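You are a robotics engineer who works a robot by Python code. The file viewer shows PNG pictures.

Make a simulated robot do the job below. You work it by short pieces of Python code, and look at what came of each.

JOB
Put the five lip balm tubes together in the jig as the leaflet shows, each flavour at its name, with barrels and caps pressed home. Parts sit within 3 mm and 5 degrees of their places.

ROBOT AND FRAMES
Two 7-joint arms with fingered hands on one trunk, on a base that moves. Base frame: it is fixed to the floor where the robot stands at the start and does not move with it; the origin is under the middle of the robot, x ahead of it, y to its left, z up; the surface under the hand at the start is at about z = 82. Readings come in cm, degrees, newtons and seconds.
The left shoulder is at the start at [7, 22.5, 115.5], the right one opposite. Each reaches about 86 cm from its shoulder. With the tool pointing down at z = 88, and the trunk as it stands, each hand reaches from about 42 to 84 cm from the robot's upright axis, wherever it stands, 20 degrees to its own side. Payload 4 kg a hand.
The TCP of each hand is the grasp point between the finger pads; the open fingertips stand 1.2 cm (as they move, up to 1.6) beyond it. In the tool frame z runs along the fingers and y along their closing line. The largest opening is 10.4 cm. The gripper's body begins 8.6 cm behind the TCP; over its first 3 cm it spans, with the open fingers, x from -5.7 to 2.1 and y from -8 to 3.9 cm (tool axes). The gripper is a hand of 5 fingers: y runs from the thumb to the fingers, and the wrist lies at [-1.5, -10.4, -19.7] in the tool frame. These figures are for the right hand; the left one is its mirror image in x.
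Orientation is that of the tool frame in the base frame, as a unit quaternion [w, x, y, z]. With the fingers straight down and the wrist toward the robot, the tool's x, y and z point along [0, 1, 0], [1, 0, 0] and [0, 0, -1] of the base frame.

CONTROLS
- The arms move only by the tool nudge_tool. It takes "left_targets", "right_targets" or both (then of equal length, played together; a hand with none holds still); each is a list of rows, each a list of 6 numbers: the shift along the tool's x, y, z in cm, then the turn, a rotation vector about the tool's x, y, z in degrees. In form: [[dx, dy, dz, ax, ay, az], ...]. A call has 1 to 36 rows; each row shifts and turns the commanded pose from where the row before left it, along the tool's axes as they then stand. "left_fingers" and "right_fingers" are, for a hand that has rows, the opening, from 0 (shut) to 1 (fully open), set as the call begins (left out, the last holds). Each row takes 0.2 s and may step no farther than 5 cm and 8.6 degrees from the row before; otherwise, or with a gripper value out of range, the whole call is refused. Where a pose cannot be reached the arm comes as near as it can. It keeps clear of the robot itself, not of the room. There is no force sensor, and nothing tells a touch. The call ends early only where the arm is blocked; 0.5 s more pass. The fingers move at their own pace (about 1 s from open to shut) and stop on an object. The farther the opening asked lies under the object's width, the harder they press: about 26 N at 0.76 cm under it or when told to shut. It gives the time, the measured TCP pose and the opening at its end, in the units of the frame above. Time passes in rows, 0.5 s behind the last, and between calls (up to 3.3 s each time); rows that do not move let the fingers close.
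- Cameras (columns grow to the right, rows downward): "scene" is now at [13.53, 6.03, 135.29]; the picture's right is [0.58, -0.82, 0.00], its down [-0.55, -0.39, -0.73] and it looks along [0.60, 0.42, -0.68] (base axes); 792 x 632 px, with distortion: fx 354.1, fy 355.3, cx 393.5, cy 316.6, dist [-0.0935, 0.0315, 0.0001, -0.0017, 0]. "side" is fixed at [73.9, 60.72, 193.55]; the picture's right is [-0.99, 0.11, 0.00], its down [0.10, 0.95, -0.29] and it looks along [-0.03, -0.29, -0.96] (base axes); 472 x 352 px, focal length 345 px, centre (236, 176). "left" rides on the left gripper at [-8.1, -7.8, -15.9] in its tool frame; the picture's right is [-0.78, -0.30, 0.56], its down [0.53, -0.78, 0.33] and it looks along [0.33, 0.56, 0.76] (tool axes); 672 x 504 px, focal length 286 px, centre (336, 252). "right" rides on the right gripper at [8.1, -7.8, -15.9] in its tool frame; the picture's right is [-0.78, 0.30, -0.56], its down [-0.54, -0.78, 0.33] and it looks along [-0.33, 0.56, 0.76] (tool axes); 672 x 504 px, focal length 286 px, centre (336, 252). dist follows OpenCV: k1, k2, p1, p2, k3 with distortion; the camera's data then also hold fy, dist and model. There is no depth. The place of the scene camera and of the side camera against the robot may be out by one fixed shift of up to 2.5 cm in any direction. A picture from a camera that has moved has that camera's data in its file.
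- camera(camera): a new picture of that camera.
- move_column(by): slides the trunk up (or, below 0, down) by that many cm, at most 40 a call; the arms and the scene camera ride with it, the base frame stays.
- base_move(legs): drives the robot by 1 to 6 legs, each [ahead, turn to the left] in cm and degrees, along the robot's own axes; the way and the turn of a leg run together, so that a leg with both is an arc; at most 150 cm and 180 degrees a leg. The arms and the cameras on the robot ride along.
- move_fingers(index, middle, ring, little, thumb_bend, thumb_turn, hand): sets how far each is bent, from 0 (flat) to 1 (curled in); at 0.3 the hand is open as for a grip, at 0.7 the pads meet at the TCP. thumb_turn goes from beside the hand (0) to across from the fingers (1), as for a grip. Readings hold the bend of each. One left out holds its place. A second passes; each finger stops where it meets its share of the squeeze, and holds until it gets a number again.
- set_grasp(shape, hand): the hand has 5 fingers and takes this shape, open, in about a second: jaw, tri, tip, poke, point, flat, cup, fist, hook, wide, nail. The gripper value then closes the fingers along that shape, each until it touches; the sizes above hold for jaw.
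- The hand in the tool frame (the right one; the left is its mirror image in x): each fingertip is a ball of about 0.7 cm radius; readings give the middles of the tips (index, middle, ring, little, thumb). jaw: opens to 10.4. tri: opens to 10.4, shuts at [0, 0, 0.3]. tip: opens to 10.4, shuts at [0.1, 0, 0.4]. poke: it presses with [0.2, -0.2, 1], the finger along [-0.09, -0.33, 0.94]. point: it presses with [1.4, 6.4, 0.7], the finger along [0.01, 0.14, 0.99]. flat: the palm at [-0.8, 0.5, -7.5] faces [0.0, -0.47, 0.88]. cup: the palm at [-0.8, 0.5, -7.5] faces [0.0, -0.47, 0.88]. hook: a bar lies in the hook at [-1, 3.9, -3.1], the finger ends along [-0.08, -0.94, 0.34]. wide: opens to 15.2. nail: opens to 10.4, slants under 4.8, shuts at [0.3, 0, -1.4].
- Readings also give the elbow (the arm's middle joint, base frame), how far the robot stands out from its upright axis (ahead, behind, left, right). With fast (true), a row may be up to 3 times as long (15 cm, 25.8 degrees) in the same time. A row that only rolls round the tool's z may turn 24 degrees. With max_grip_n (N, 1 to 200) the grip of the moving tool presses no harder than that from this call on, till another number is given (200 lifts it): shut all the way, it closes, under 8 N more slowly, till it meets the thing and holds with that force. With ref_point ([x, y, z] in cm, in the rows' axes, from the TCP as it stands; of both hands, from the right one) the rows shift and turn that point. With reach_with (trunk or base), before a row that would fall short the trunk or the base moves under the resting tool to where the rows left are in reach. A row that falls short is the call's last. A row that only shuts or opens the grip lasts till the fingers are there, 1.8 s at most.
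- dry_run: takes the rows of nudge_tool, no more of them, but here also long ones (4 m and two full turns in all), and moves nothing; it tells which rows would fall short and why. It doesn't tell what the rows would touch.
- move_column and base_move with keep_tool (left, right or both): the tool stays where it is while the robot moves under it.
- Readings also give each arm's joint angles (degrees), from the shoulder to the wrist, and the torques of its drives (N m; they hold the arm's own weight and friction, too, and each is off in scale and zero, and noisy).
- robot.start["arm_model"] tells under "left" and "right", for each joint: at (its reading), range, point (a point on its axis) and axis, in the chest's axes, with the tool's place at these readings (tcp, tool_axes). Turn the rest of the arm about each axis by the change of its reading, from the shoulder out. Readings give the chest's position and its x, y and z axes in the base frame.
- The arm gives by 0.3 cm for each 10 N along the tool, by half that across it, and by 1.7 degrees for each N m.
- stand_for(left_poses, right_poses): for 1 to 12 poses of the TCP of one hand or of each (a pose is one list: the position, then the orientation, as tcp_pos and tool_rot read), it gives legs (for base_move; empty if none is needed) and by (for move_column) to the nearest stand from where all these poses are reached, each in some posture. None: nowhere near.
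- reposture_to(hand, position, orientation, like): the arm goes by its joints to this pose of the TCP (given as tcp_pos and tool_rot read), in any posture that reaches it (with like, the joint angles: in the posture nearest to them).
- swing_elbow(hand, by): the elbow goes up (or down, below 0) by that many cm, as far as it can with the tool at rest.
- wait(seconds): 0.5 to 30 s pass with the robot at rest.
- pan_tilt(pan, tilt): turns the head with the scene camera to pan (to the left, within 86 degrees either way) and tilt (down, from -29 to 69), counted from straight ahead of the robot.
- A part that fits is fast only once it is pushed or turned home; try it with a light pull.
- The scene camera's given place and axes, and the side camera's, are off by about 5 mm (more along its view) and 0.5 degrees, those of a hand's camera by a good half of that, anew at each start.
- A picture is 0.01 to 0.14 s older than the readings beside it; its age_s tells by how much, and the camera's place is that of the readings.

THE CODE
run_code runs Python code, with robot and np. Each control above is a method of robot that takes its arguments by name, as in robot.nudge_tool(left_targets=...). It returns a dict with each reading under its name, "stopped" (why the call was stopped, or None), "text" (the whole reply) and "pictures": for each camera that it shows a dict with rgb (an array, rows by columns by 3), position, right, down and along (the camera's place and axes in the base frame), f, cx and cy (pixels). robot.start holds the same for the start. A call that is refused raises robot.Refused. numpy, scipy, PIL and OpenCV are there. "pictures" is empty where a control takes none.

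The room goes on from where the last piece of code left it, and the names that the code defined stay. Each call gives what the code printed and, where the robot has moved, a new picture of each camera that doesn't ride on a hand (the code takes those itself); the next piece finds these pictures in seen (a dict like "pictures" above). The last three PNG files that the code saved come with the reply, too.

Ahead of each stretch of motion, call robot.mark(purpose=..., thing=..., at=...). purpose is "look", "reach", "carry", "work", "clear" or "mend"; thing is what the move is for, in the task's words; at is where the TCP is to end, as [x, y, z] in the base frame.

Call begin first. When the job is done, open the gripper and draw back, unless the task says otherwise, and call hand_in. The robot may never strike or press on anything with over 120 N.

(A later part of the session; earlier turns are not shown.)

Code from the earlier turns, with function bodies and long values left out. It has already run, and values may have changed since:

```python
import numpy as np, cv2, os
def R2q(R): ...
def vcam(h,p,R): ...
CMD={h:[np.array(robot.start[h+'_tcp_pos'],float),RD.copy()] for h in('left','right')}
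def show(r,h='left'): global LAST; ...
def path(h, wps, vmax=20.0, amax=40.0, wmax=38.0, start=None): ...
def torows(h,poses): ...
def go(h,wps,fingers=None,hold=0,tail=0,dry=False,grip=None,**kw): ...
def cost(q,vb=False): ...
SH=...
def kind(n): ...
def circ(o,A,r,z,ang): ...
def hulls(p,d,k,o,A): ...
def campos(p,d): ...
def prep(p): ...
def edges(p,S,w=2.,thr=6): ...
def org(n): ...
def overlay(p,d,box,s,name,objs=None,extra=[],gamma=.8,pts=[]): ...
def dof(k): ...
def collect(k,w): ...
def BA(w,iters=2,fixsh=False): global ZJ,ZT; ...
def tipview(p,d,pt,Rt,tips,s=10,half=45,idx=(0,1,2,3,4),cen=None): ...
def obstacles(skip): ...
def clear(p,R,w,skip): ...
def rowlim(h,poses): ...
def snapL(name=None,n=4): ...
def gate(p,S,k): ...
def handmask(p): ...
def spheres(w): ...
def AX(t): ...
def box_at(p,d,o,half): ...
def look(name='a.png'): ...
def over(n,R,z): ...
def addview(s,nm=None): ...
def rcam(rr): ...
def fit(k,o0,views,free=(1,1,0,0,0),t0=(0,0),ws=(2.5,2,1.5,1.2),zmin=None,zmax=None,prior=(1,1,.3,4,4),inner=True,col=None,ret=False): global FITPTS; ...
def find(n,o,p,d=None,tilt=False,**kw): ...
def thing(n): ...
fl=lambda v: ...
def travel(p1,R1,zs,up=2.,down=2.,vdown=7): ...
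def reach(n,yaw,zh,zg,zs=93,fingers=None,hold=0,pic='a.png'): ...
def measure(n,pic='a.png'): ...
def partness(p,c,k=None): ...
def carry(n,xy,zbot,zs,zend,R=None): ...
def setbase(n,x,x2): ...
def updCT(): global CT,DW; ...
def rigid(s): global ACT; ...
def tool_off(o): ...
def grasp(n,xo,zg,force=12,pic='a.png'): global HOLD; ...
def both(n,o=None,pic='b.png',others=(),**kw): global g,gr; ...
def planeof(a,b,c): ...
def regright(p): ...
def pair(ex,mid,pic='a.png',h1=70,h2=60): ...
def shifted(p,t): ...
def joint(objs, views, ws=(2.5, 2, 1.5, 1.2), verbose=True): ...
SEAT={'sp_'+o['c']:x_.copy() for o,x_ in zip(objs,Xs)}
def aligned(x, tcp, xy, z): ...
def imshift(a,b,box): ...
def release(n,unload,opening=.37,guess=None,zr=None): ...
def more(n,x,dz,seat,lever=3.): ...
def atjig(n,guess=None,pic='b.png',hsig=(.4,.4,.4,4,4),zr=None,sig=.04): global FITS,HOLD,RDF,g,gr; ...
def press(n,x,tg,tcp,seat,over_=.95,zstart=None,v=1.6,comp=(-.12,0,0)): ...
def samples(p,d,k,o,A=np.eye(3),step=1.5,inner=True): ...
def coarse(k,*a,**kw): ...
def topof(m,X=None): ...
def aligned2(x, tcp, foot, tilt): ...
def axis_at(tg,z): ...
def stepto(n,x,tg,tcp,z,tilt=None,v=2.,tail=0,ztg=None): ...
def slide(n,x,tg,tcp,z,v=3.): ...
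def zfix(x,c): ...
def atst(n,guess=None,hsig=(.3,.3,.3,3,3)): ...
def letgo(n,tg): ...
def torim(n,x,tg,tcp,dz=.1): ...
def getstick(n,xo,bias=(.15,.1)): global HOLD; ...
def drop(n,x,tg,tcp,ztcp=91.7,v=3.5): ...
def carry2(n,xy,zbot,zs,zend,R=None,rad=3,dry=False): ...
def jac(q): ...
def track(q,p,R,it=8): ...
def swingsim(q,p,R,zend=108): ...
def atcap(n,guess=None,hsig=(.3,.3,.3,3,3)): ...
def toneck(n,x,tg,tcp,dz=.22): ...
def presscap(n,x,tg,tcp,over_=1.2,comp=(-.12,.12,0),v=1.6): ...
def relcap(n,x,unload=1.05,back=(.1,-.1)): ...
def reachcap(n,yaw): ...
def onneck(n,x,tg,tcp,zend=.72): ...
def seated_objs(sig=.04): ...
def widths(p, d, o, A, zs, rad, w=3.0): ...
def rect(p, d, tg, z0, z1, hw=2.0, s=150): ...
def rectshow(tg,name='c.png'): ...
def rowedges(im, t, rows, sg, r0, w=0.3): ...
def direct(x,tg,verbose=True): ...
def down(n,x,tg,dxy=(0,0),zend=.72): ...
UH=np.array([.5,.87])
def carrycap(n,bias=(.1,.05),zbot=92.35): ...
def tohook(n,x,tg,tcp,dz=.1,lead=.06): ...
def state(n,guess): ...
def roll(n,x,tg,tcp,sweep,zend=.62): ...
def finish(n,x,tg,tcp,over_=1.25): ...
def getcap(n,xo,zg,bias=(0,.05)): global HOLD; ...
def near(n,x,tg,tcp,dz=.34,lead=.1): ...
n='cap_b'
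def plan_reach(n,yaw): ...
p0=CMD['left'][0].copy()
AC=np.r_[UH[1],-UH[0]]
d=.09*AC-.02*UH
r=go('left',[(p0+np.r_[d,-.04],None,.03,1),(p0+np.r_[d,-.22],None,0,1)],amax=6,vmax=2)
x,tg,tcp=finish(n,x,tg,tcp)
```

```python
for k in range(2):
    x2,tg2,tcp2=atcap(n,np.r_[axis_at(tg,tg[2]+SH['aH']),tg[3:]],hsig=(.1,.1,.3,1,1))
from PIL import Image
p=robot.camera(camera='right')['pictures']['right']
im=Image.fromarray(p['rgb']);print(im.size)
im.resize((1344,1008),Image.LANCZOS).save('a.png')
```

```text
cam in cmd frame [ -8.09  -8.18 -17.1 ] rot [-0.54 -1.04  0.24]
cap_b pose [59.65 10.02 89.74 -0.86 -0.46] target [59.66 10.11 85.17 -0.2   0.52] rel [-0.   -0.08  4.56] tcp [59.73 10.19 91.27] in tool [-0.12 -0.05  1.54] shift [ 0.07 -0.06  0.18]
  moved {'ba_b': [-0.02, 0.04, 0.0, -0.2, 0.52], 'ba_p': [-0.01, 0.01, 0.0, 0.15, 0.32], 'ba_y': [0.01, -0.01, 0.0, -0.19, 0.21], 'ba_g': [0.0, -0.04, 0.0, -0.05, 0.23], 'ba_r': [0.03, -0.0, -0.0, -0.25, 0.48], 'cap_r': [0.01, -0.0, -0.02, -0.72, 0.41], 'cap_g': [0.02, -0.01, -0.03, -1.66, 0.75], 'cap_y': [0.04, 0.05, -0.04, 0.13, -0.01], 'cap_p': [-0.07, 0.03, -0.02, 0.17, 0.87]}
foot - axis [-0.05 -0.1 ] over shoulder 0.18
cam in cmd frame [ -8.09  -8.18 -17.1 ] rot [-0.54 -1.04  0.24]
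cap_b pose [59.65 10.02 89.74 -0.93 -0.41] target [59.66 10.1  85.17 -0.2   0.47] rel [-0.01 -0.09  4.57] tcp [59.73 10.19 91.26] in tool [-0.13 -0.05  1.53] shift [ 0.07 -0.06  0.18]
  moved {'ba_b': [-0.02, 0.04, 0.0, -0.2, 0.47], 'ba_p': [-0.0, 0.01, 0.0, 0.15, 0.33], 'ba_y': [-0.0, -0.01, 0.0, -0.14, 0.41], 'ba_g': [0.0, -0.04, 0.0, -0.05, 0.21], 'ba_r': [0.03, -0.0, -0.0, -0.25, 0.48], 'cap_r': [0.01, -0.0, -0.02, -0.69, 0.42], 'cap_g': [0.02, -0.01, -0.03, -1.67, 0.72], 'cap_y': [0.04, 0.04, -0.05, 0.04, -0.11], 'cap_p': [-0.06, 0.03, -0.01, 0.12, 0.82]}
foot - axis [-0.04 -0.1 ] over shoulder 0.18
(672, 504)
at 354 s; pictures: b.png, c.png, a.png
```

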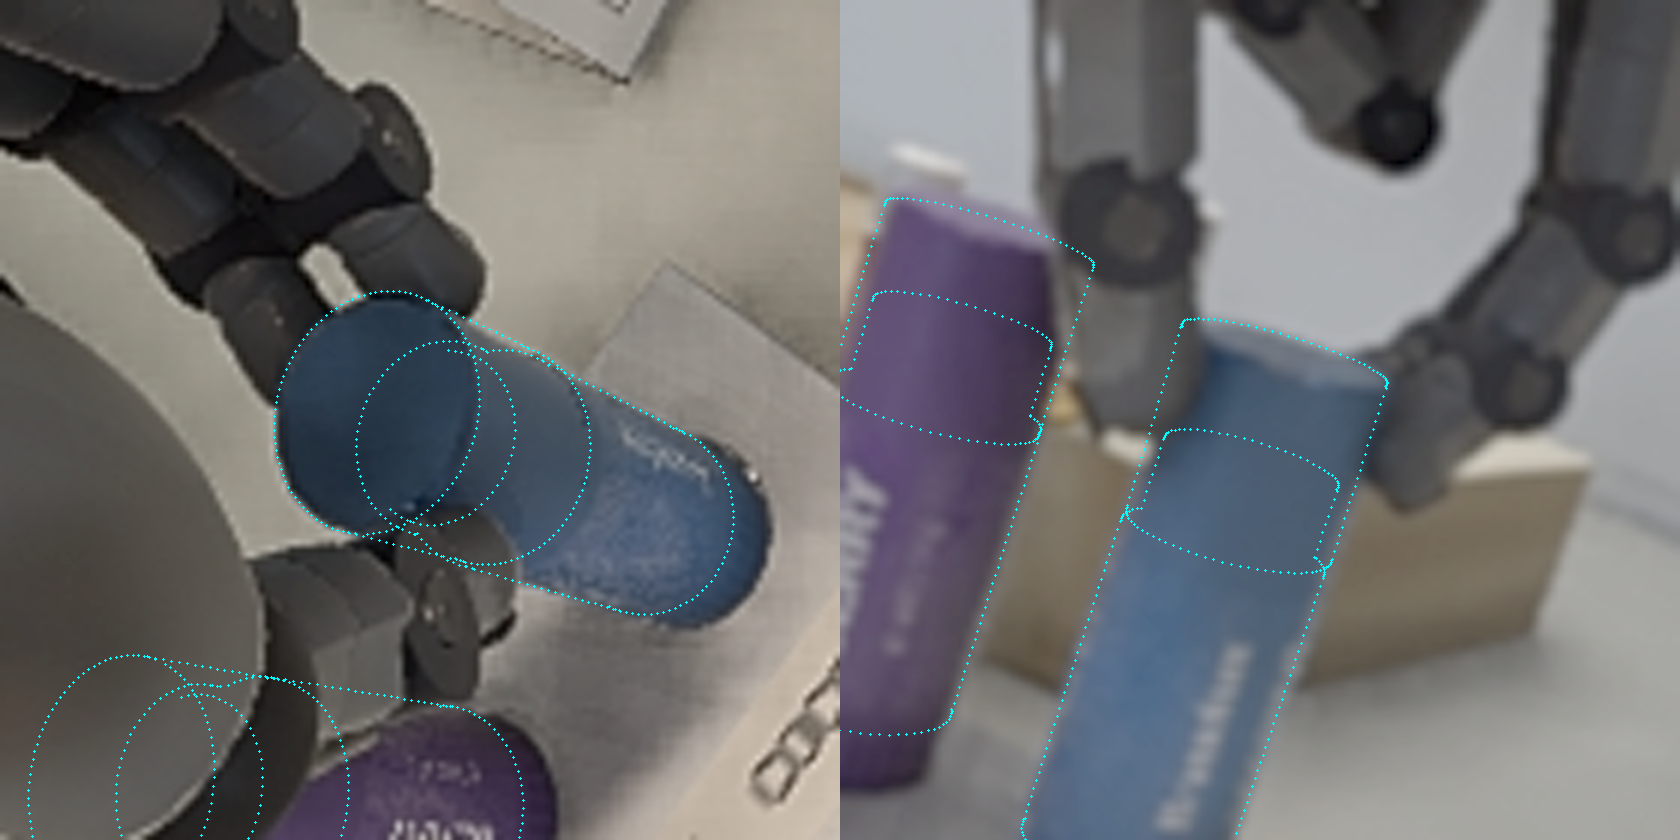

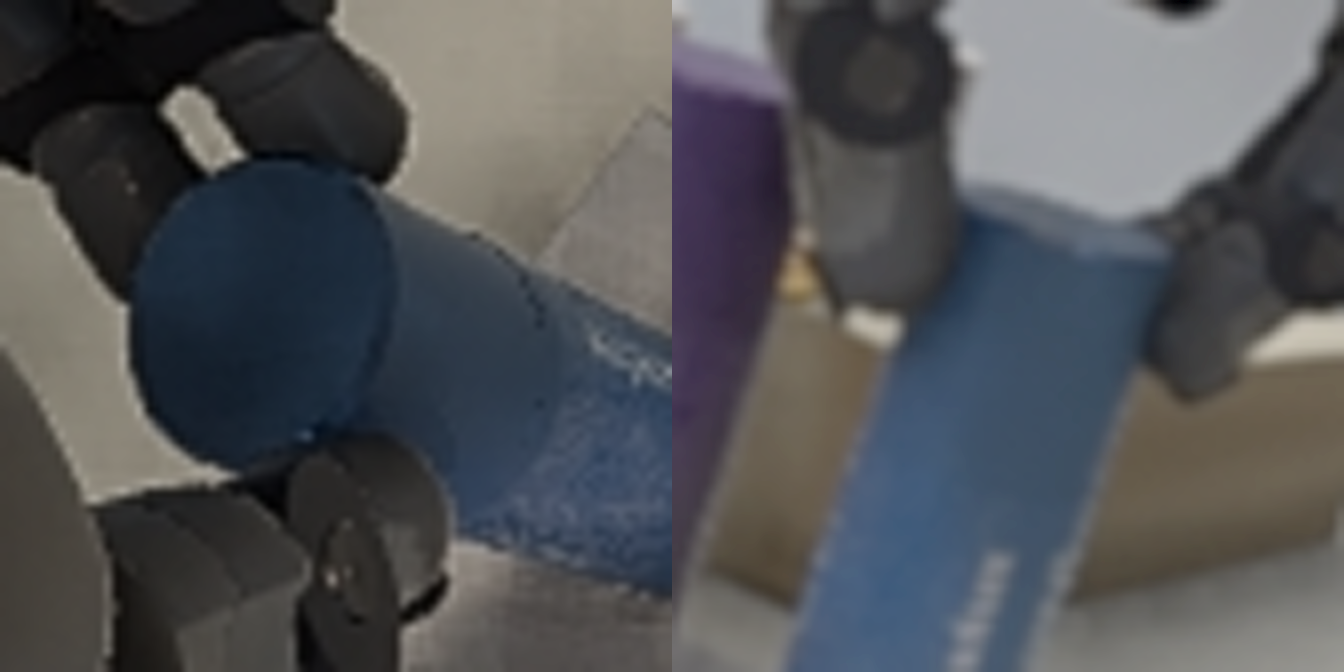

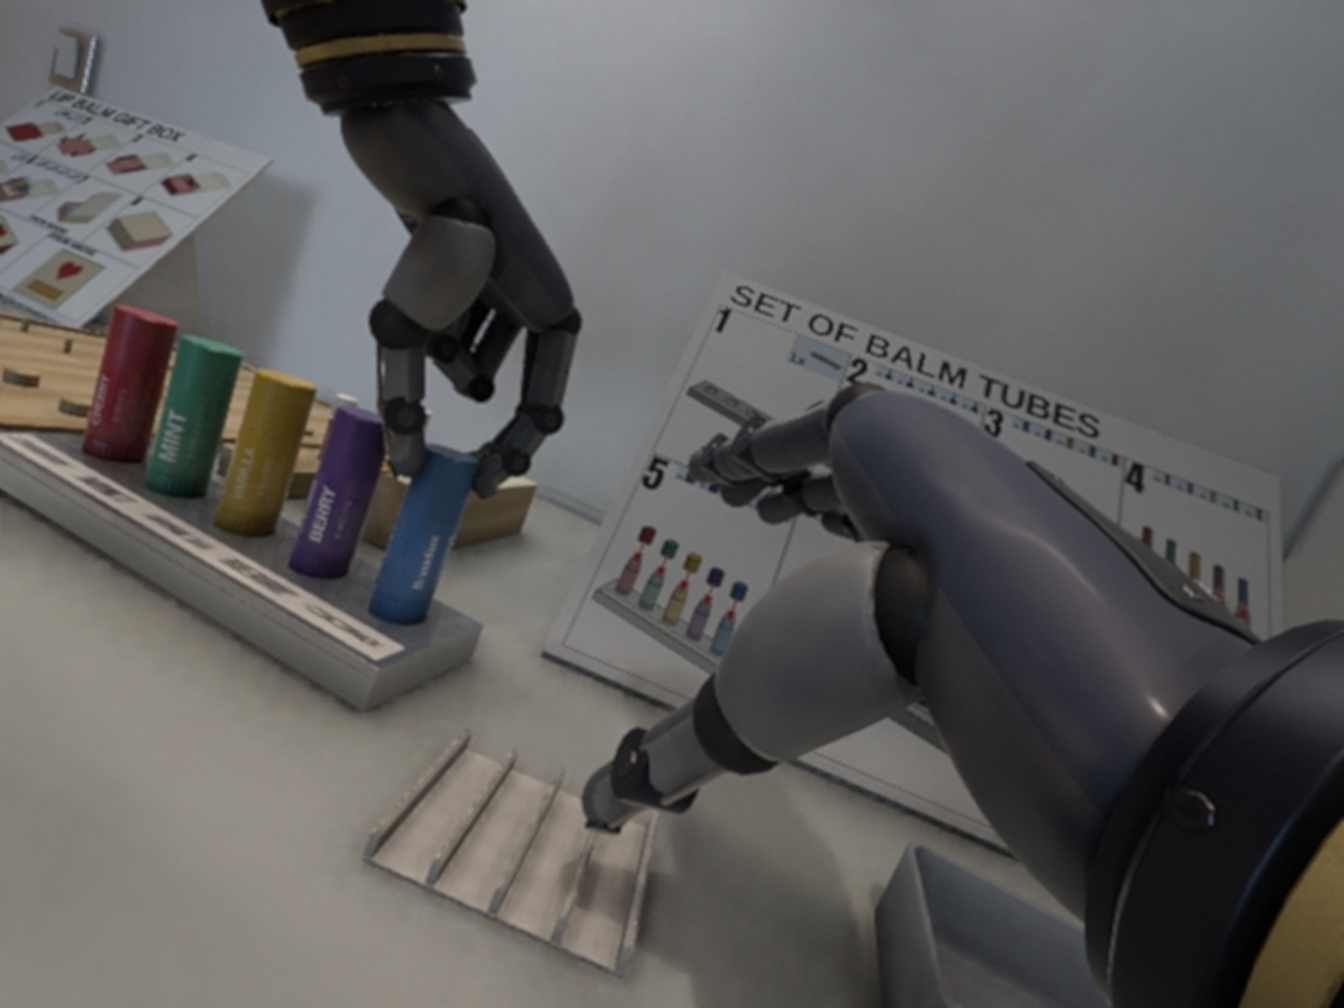

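```python
x,tg,tcp=relcap(n,np.r_[axis_at(tg,tg[2]+SH['aH']),tg[3:]],unload=1.05,back=(.0,-.05));rectshow(tg,'a.png')
```

```text
t 354.7 stopped None | pos [59.83 10.18 91.67] meas-cmd [ 0.18 -0.08  0.28] rot [-0.25 -0.37  0.2 ] w 1.77
   q [21.9, 28.6, -43.1, 120.4, 14.2, -85.8, 44.1] elbow [32.69, 36.91, 100.69] chest [12.97, -0.12, 127.85]
t 356.3 stopped None | pos [59.8  10.28 91.24] meas-cmd [ 0.15  0.02 -0.15] rot [-0.23 -0.04  0.19] w 3.92
   q [21.8, 28.6, -43.2, 120.0, 14.3, -85.6, 44.1] elbow [32.42, 37.08, 100.88] chest [12.95, 0.04, 127.92]
cam in cmd frame [ -7.99  -7.78 -15.96] rot [-0.28  0.06  0.23]
cap_b pose [59.64 10.   89.73  0.66 -0.64] target [59.64 10.03 85.17  0.11 -0.26] rel [-0.   -0.03  4.56] tcp [59.7  10.07 91.19] in tool [-0.03 -0.02  1.46] shift [-0.   -0.17 -0.17]
  moved {'ba_b': [-0.04, -0.03, -0.0, 0.11, -0.26], 'ba_p': [0.02, 0.01, -0.0, -0.01, 0.18], 'ba_y': [-0.01, -0.01, 0.0, -0.16, 0.4], 'ba_g': [-0.01, -0.04, 0.0, -0.06, 0.17], 'ba_r': [0.03, -0.01, -0.0, -0.22, 0.53], 'cap_r': [-0.0, -0.01, -0.03, -0.76, 0.25], 'cap_g': [0.03, 0.04, -0.01, -1.86, 0.8], 'cap_y': [0.04, 0.07, -0.02, 0.15, 0.23], 'cap_p': [-0.04, 0.03, 0.01, 0.19, 1.0]}
foot - axis [ 0.02 -0.02] over shoulder 0.17
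right is [ 0.62 -0.78  0.  ]
right is [ 0.81 -0.59  0.  ]
at 356 s; pictures: scene, side, b.png, c.png, a.png
```

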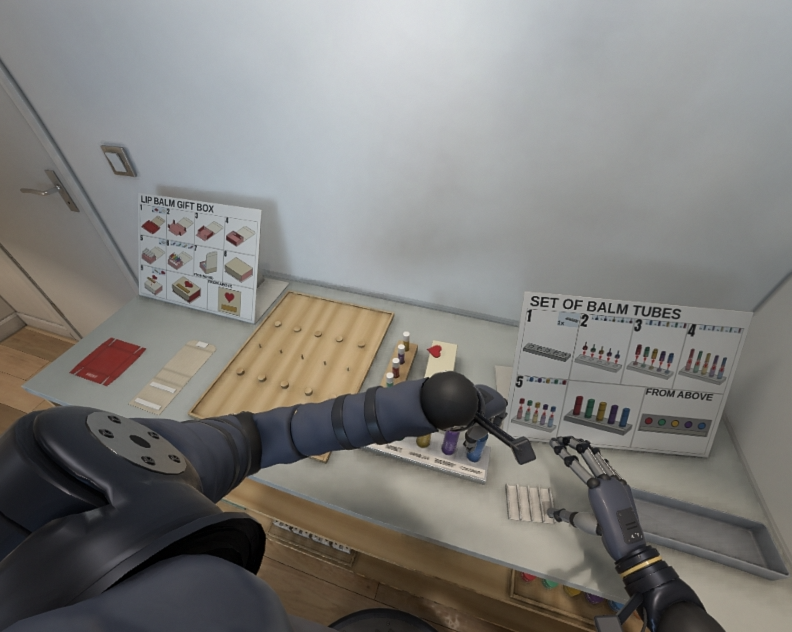

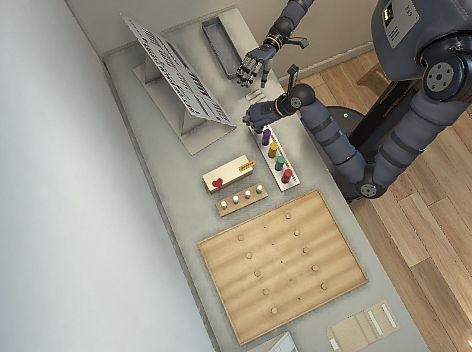

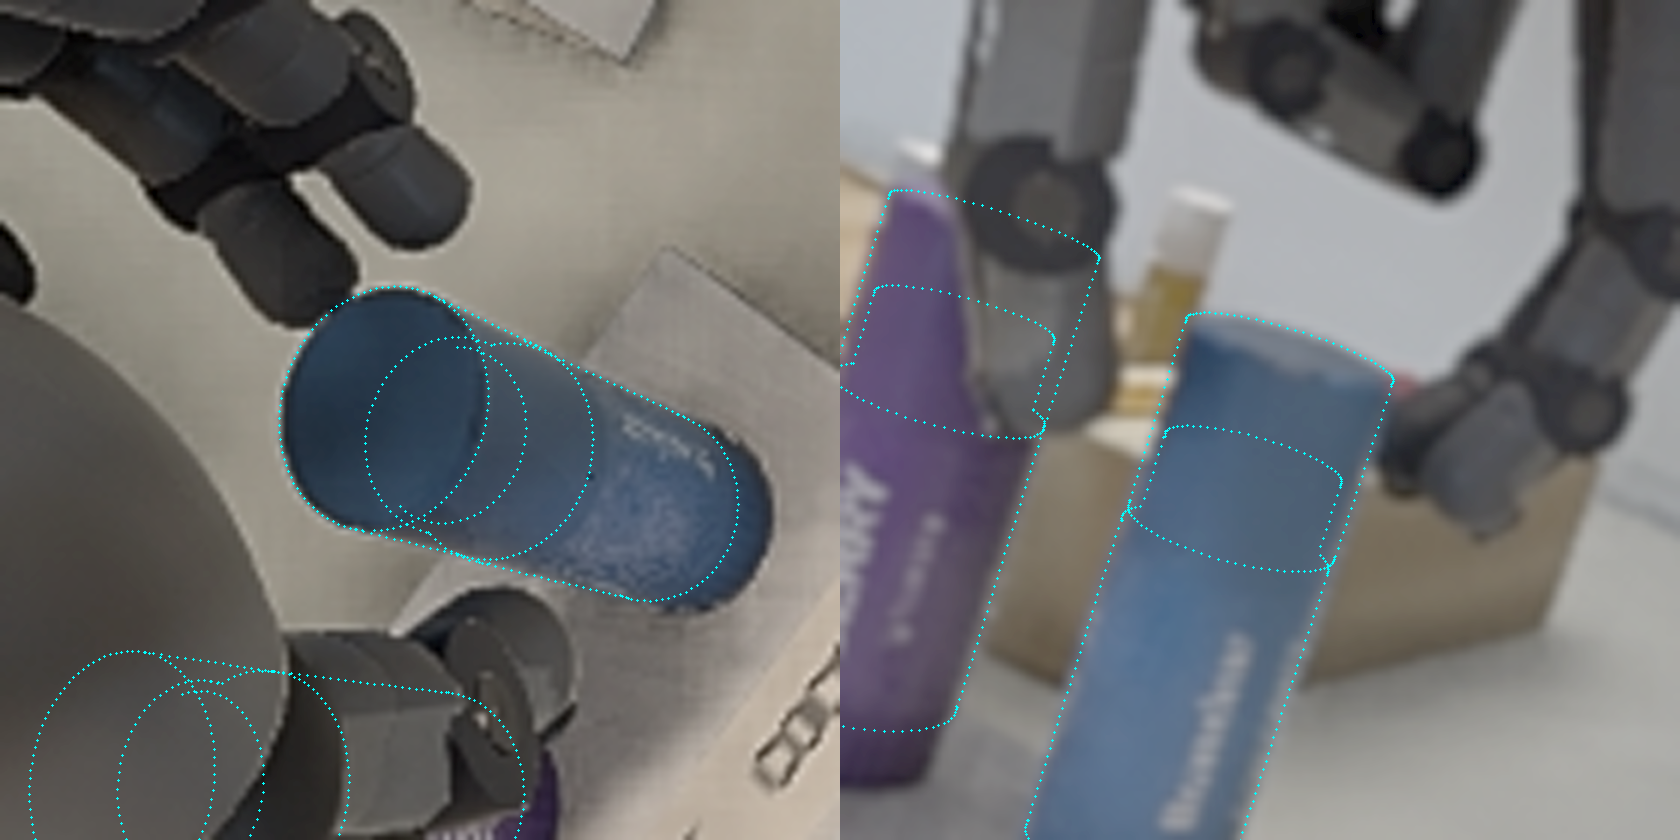

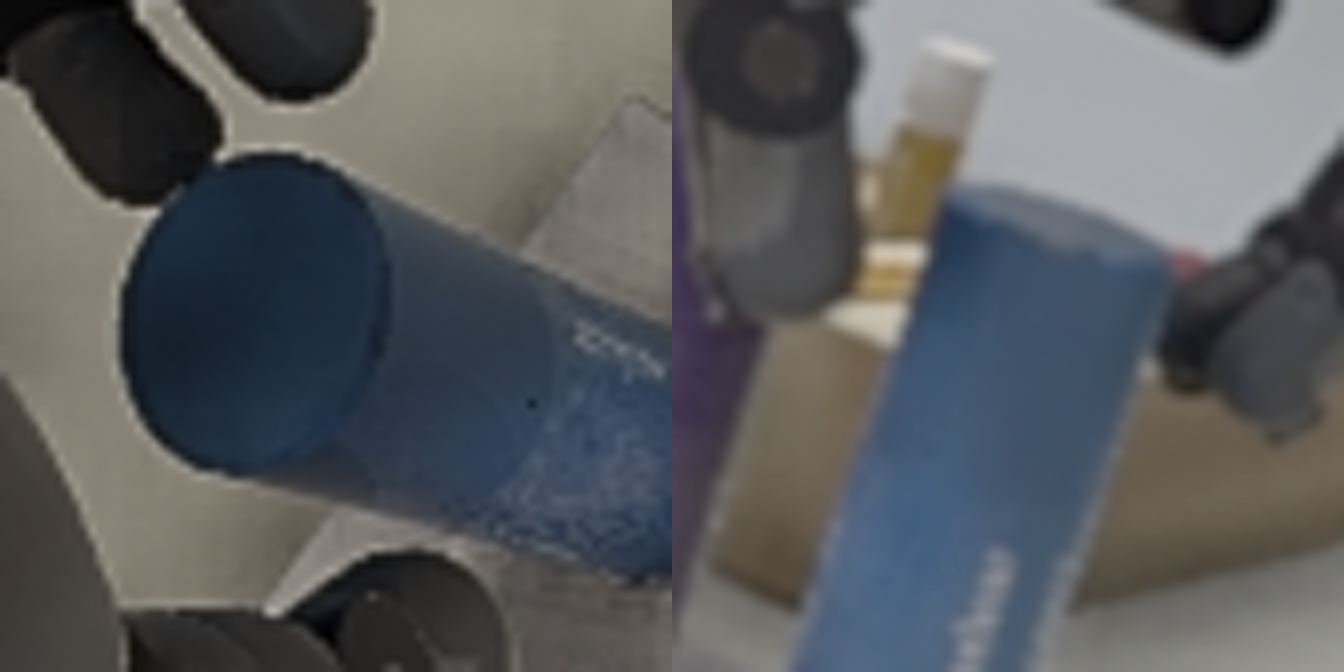

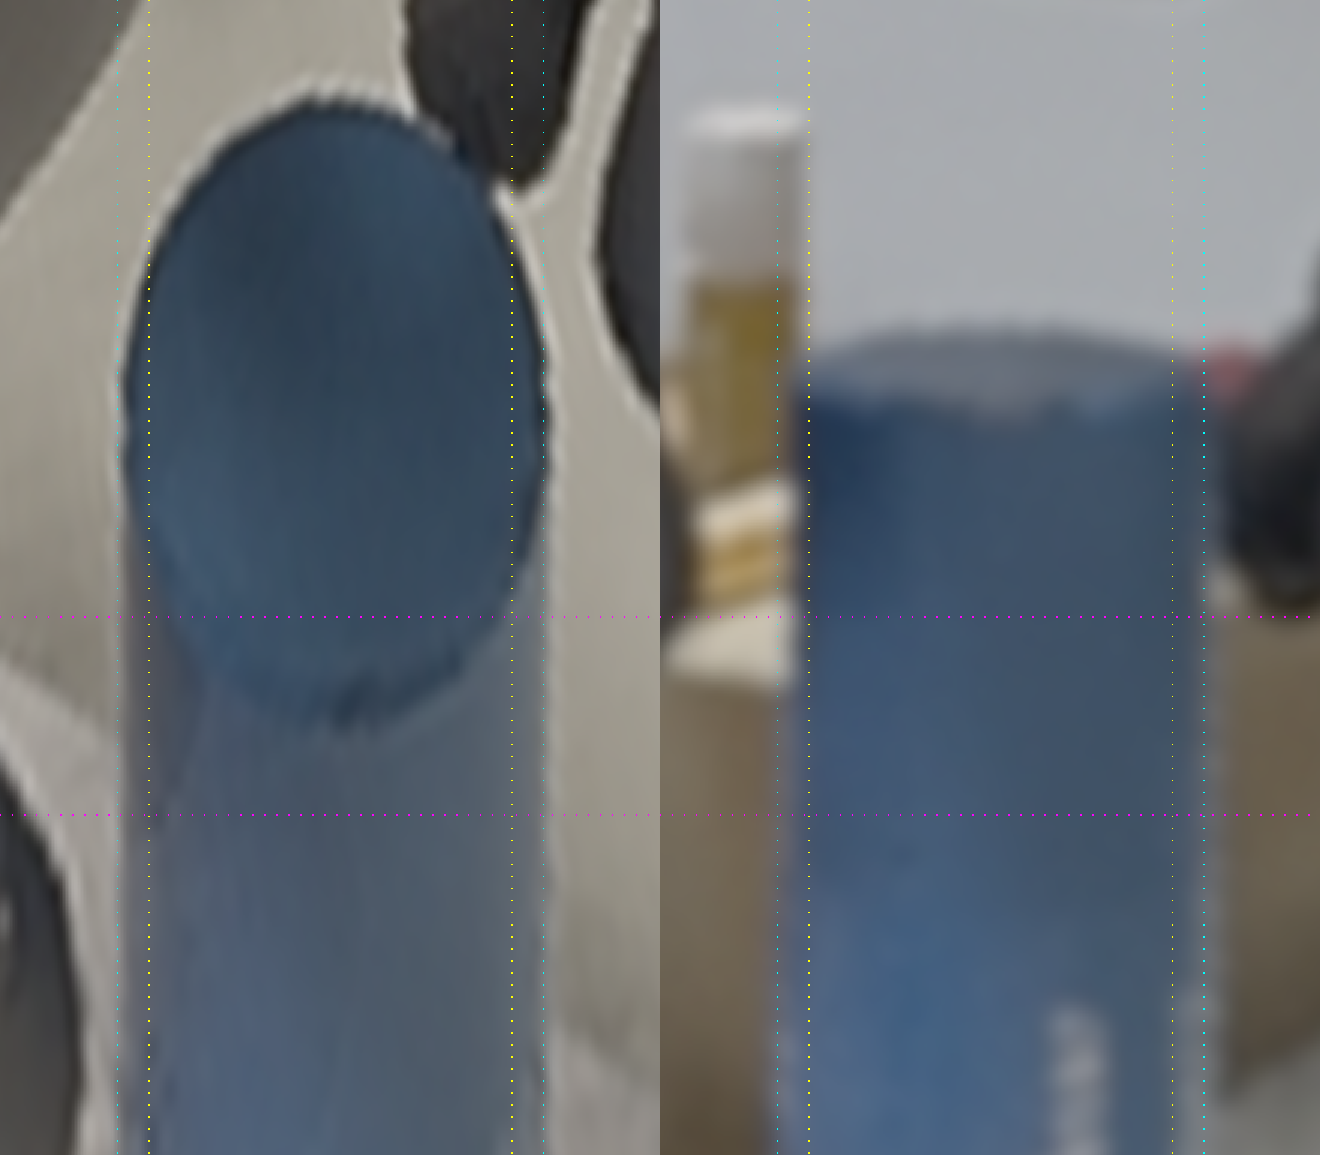

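```python
import cv2
ims=[robot.camera(camera='right')['pictures']['right'] for _ in range(8)]
p=ims[0];avg=np.mean([i['rgb'].astype(float) for i in ims],0)
pos=np.array(p['position']);Rr=np.array([p['right'],p['down'],p['along']])
def prj(P):
    q=(P-pos)@Rr.T;return np.stack([p['cx']+p['f']*q[...,0]/q[...,2],p['cy']+p['f']*q[...,1]/q[...,2]],-1)
tiles=[]
for c in 'rgypb':
    t=SEAT['ba_'+c];print(c,t.round(2),SEAT['cap_'+c].round(2))
    v=np.r_[t[:2]-pos[:2],0];v/=np.linalg.norm(v);rt=np.r_[v[1],-v[0],0]
    a=np.linspace(-2.2,2.2,330);z=np.linspace(93.6,82.2,855)
    P=np.r_[t[:2],0]+a[None,:,None]*rt+z[:,None,None]*np.r_[0,0,1.]
    m=prj(P).astype(np.float32)
    tiles.append(cv2.remap(avg.astype(np.float32),m[...,0],m[...,1],cv2.INTER_CUBIC))
T=np.clip(np.hstack(tiles)/255,0,1)**.75*255*1.15
Image.fromarray(np.clip(T,0,255).astype(np.uint8)).save('a.png')
print(FITS.keys() if hasattr(FITS,'keys') else type(FITS))
```

```text
r [53.24 29.02 85.25 -0.19  0.66] [53.29 29.03 89.59 -0.33  0.51]
g [54.84 24.39 85.23 -0.62  0.62] [54.84 24.39 89.57 -1.27  1.04]
y [56.48 19.56 85.18 -0.28  0.47] [56.51 19.57 89.52 -0.67  0.5 ]
p [58.05 14.69 85.24  0.43  0.82] [58.12 14.66 89.57  0.41  1.44]
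b [59.64 10.03 85.17  0.11 -0.26] [59.64 10.   89.73  0.66 -0.64]
dict_keys(['ba_b', 'ba_p', 'ba_y', 'ba_g', 'ba_r', 'cap_r', 'cap_g', 'cap_y', 'cap_p', 'cap_b'])
at 356 s; pictures: a.png
```

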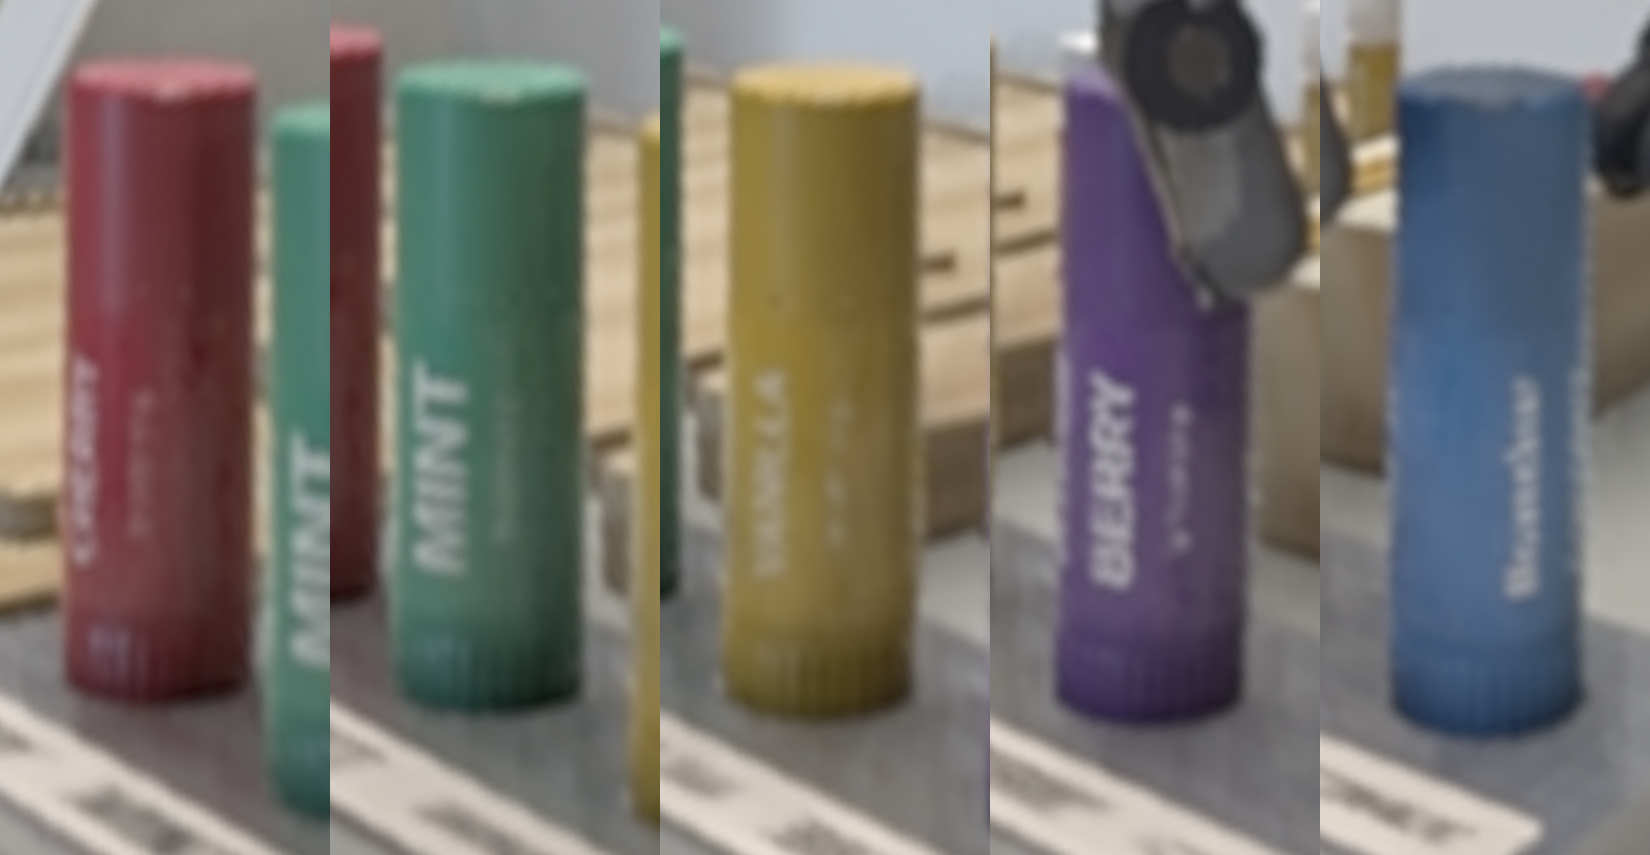

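```python
print(CMD['right'],CMD['left'])
pl=CMD['left'][0];pr=CMD['right'][0]
wl=[(pl+[0,0,1.8],None,0,8),(np.r_[pl[:2],97.5],None,2.5,15),(np.r_[55.,26.,104.],None,0)]
wr=[(pr+[-1,-.5,4],None,2.,10),(pr+[-6,-8,11],None,0,12)]
rl=torows('left',path('left',wl));rr=torows('right',path('right',wr))
print(len(rl),len(rr))
N=max(len(rl),len(rr));pad=lambda r:[list(map(float,a)) for a in r]+[[0.]*6]*(N-len(r))
print(robot.dry_run(left_targets=pad(rl),right_targets=pad(rr))['text'])
print(np.round(rl,2));print(np.round(rr,2))
```

```text
[array([59.76, -3.43, 91.52]), array([[-0.74,  0.57,  0.36],
       [ 0.62,  0.36,  0.69],
       [ 0.26,  0.74, -0.62]])] [array([59.65, 10.26, 91.39]), array([[ 0.14,  0.99, -0.03],
       [ 0.99, -0.14, -0.03],
       [-0.03, -0.02, -1.  ]])]
9 9
every row is in reach
left fingertips at the last pose, as now bent (base frame): [[57.5, 24.8, 103.5], [57.7, 26.6, 103.4], [54.9, 28.8, 109.5], [54.9, 30.0, 110.0], [52.3, 26.4, 103.7]]
right fingertips at the last pose, as now bent (base frame): [[56.8, -8.8, 106.8], [58.2, -9.7, 106.3], [59.3, -11.1, 106.1], [59.6, -13.4, 106.8], [50.6, -13.5, 98.0]]
[[-0.02 -0.02 -0.78  0.   -0.   -0.  ]
 [-0.05 -0.04 -1.69  0.    0.    0.  ]
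 [ 0.19 -0.18 -2.72  0.    0.    0.  ]
 [ 2.14 -1.04 -2.04  0.    0.    0.  ]
 [ 3.3  -1.55 -1.52  0.    0.    0.  ]
 [ 3.3  -1.55 -1.52  0.    0.    0.  ]
 [ 3.11 -1.47 -1.43  0.    0.    0.  ]
 [ 1.95 -0.92 -0.9   0.    0.    0.  ]
 [ 0.65 -0.31 -0.3   0.    0.    0.  ]]
[[ 0.24  0.35 -0.51 -0.   -0.    0.  ]
 [ 0.61  0.92 -1.33  0.    0.    0.  ]
 [ 0.52  0.69 -1.59  0.    0.    0.  ]
 [ 0.28  0.17 -2.05  0.    0.    0.  ]
 [ 0.17 -0.07 -2.18  0.    0.    0.  ]
 [ 0.17 -0.07 -2.18  0.    0.    0.  ]
 [ 0.17 -0.07 -2.18  0.    0.    0.  ]
 [ 0.14 -0.06 -1.9   0.    0.    0.  ]
 [ 0.05 -0.02 -0.66  0.    0.    0.  ]]
at 356 s; pictures: scene, side
```

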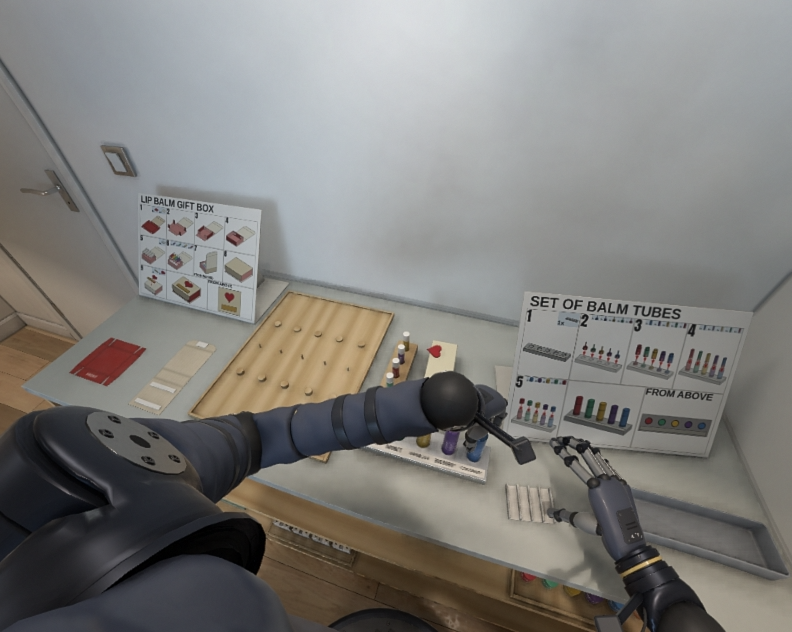

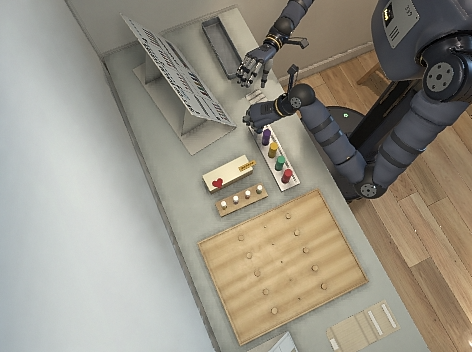

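```python
r=robot.camera(camera='side');print({k:v for k,v in r.items() if k.startswith('right') or 'stand' in k or 'out' in k})
ps=r['pictures']['side']
def bp(p,u,v,z):
    d=np.array(p['along'])+np.array(p['right'])*(u-p['cx'])/p['f']+np.array(p['down'])*(v-p['cy'])/p['f'];o=np.array(p['position']);return (o+d*(z-o[2])/d[2]).round(1)
print('counter right end',bp(ps,103,53,82),bp(ps,236,5,82),'wall foot',bp(ps,283,82,0),bp(ps,335,62,0))
print(robot.start['right_elbow'] if 'right_elbow' in robot.start else [k for k in robot.start])
Image.fromarray(ps['rgb']).resize((1416,1056),Image.LANCZOS).save('a.png')
```

```text
{}
counter right end [115.  -27.3  82. ] [ 62.5 -44.1  82. ] wall foot [ 30.8 -57.6  -0. ] [ -5.2 -68.6   0. ]
[39.64, -27.54, 118.47]
at 356 s; pictures: a.png
```

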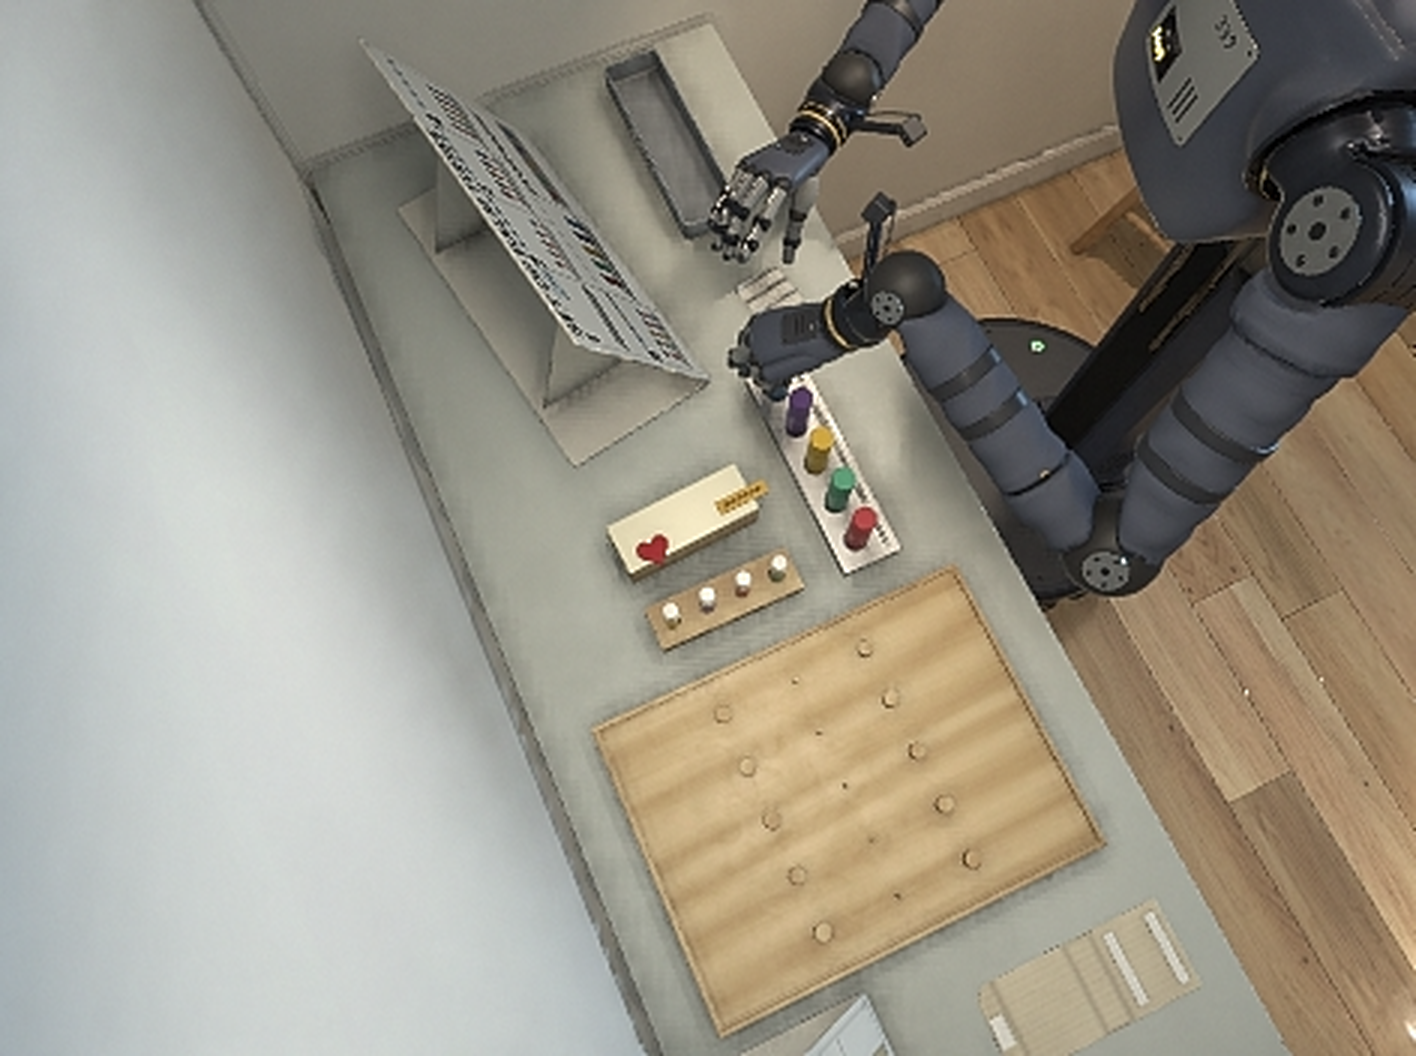

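```python
wl=[(pl+[0,0,1.8],None,0,8),(np.r_[pl[:2],97.5],None,2.5,15),(np.r_[54.,24.,104.],None,0)]
wr=[(pr+[-3,0,9],None,0,7)]
PL=path('left',wl);PR=path('right',wr)
rl=torows('left',PL);rr=torows('right',PR);N=max(len(rl),len(rr));print(len(rl),len(rr))
d=robot.dry_run(left_targets=pad(rl),right_targets=pad(rr))['text'];print(d);assert 'every row' in d
robot.mark(purpose='clear',thing='lip balm tubes',at=[54.,24.,104.])
r=robot.nudge_tool(left_targets=pad(rl),right_targets=pad(rr),left_fingers=.6)
CMD['left']=[PL[-1][0].copy(),PL[-1][1].copy()];CMD['right']=[PR[-1][0].copy(),PR[-1][1].copy()]
print(r['text'])
for c,f in (('right','a.png'),('left','b.png')):
    Image.fromarray(robot.camera(camera=c)['pictures'][c]['rgb']).resize((1344,1008),Image.LANCZOS).save(f)
s0=robot.start['pictures']['side']['rgb'];s1=robot.camera(camera='side')['pictures']['side']['rgb']
Image.fromarray(np.hstack([s0,s1])).resize((1888,704),Image.LANCZOS).save('c.png')
```

```text
9 8
every row is in reach
left fingertips at the last pose, as now bent (base frame): [[56.5, 22.8, 103.5], [56.7, 24.6, 103.4], [53.9, 26.8, 109.5], [53.9, 28.0, 110.0], [51.3, 24.4, 103.7]]
right fingertips at the last pose, as now bent (base frame): [[59.8, -0.8, 104.8], [61.2, -1.7, 104.3], [62.3, -3.0, 104.1], [62.6, -5.4, 104.8], [53.6, -5.4, 96.0]]
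time: 358.5
left_tcp_pos: [54.11, 24.04, 103.97]
left_tool_rot: [0.003, 0.753, 0.657, -0.02]
left_grip_width: 6.01
left_shape: tri
left_bend: [0.46, 0.46, 0.95, 0.96, 0.48, 1.0]
left_fingertips: [[-0.9, 3.81, 0.37], [0.89, 3.73, 0.4], [2.5, -0.75, -5.5], [3.71, -0.78, -6.13], [0.03, -3.84, 0.31]]
left_joint angles: [14.2, 53.0, -12.5, 141.0, 45.2, -92.1, 40.1]
left_joint torques: [8.31, 7.73, 4.32, 2.23, -0.45, 0.53, -0.04]
left_elbow: [26.85, 48.42, 108.97]
right_tcp_pos: [56.89, -3.29, 100.52]
right_tool_rot: [0.029, 0.361, 0.824, 0.435]
right_grip_width: 10.37
right_shape: jaw
right_bend: [0.3, 0.3, 0.3, 0.3, 0.3, 0.97]
right_fingertips: [[0.58, 5.78, 0.25], [-1.06, 5.89, 0.46], [-2.78, 5.9, -0.06], [-4.29, 5.73, -1.91], [0.07, -5.84, 0.19]]
right_joint angles: [7.2, 45.9, -41.8, 123.1, -149.4, 6.2, -157.2]
right_joint torques: [6.75, 5.68, 4.49, 4.97, 0.0, -1.31, -0.03]
right_elbow: [24.52, -45.29, 104.48]
left joints allow a turn about the tool's z of: [230.0, -30.0]
right joints allow a turn about the tool's z of: [40.0, -70.0]
trunk travel left (down, up): [-77.5, 16.5]
robot x, y, heading: [12.87, 0.11, 0.1]
stands out: [50.6, 27.0, 56.5, 53.0]
chest position: [13.09, 0.01, 128.08]
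chest axes: [[1.0, -0.0003, -0.0001], [0.0003, 1.0, 0.0], [0.0001, 0.0, 1.0]]
head pan, tilt: [35.2, 42.7]
at 359 s; pictures: scene, side, a.png, b.png, c.png
```

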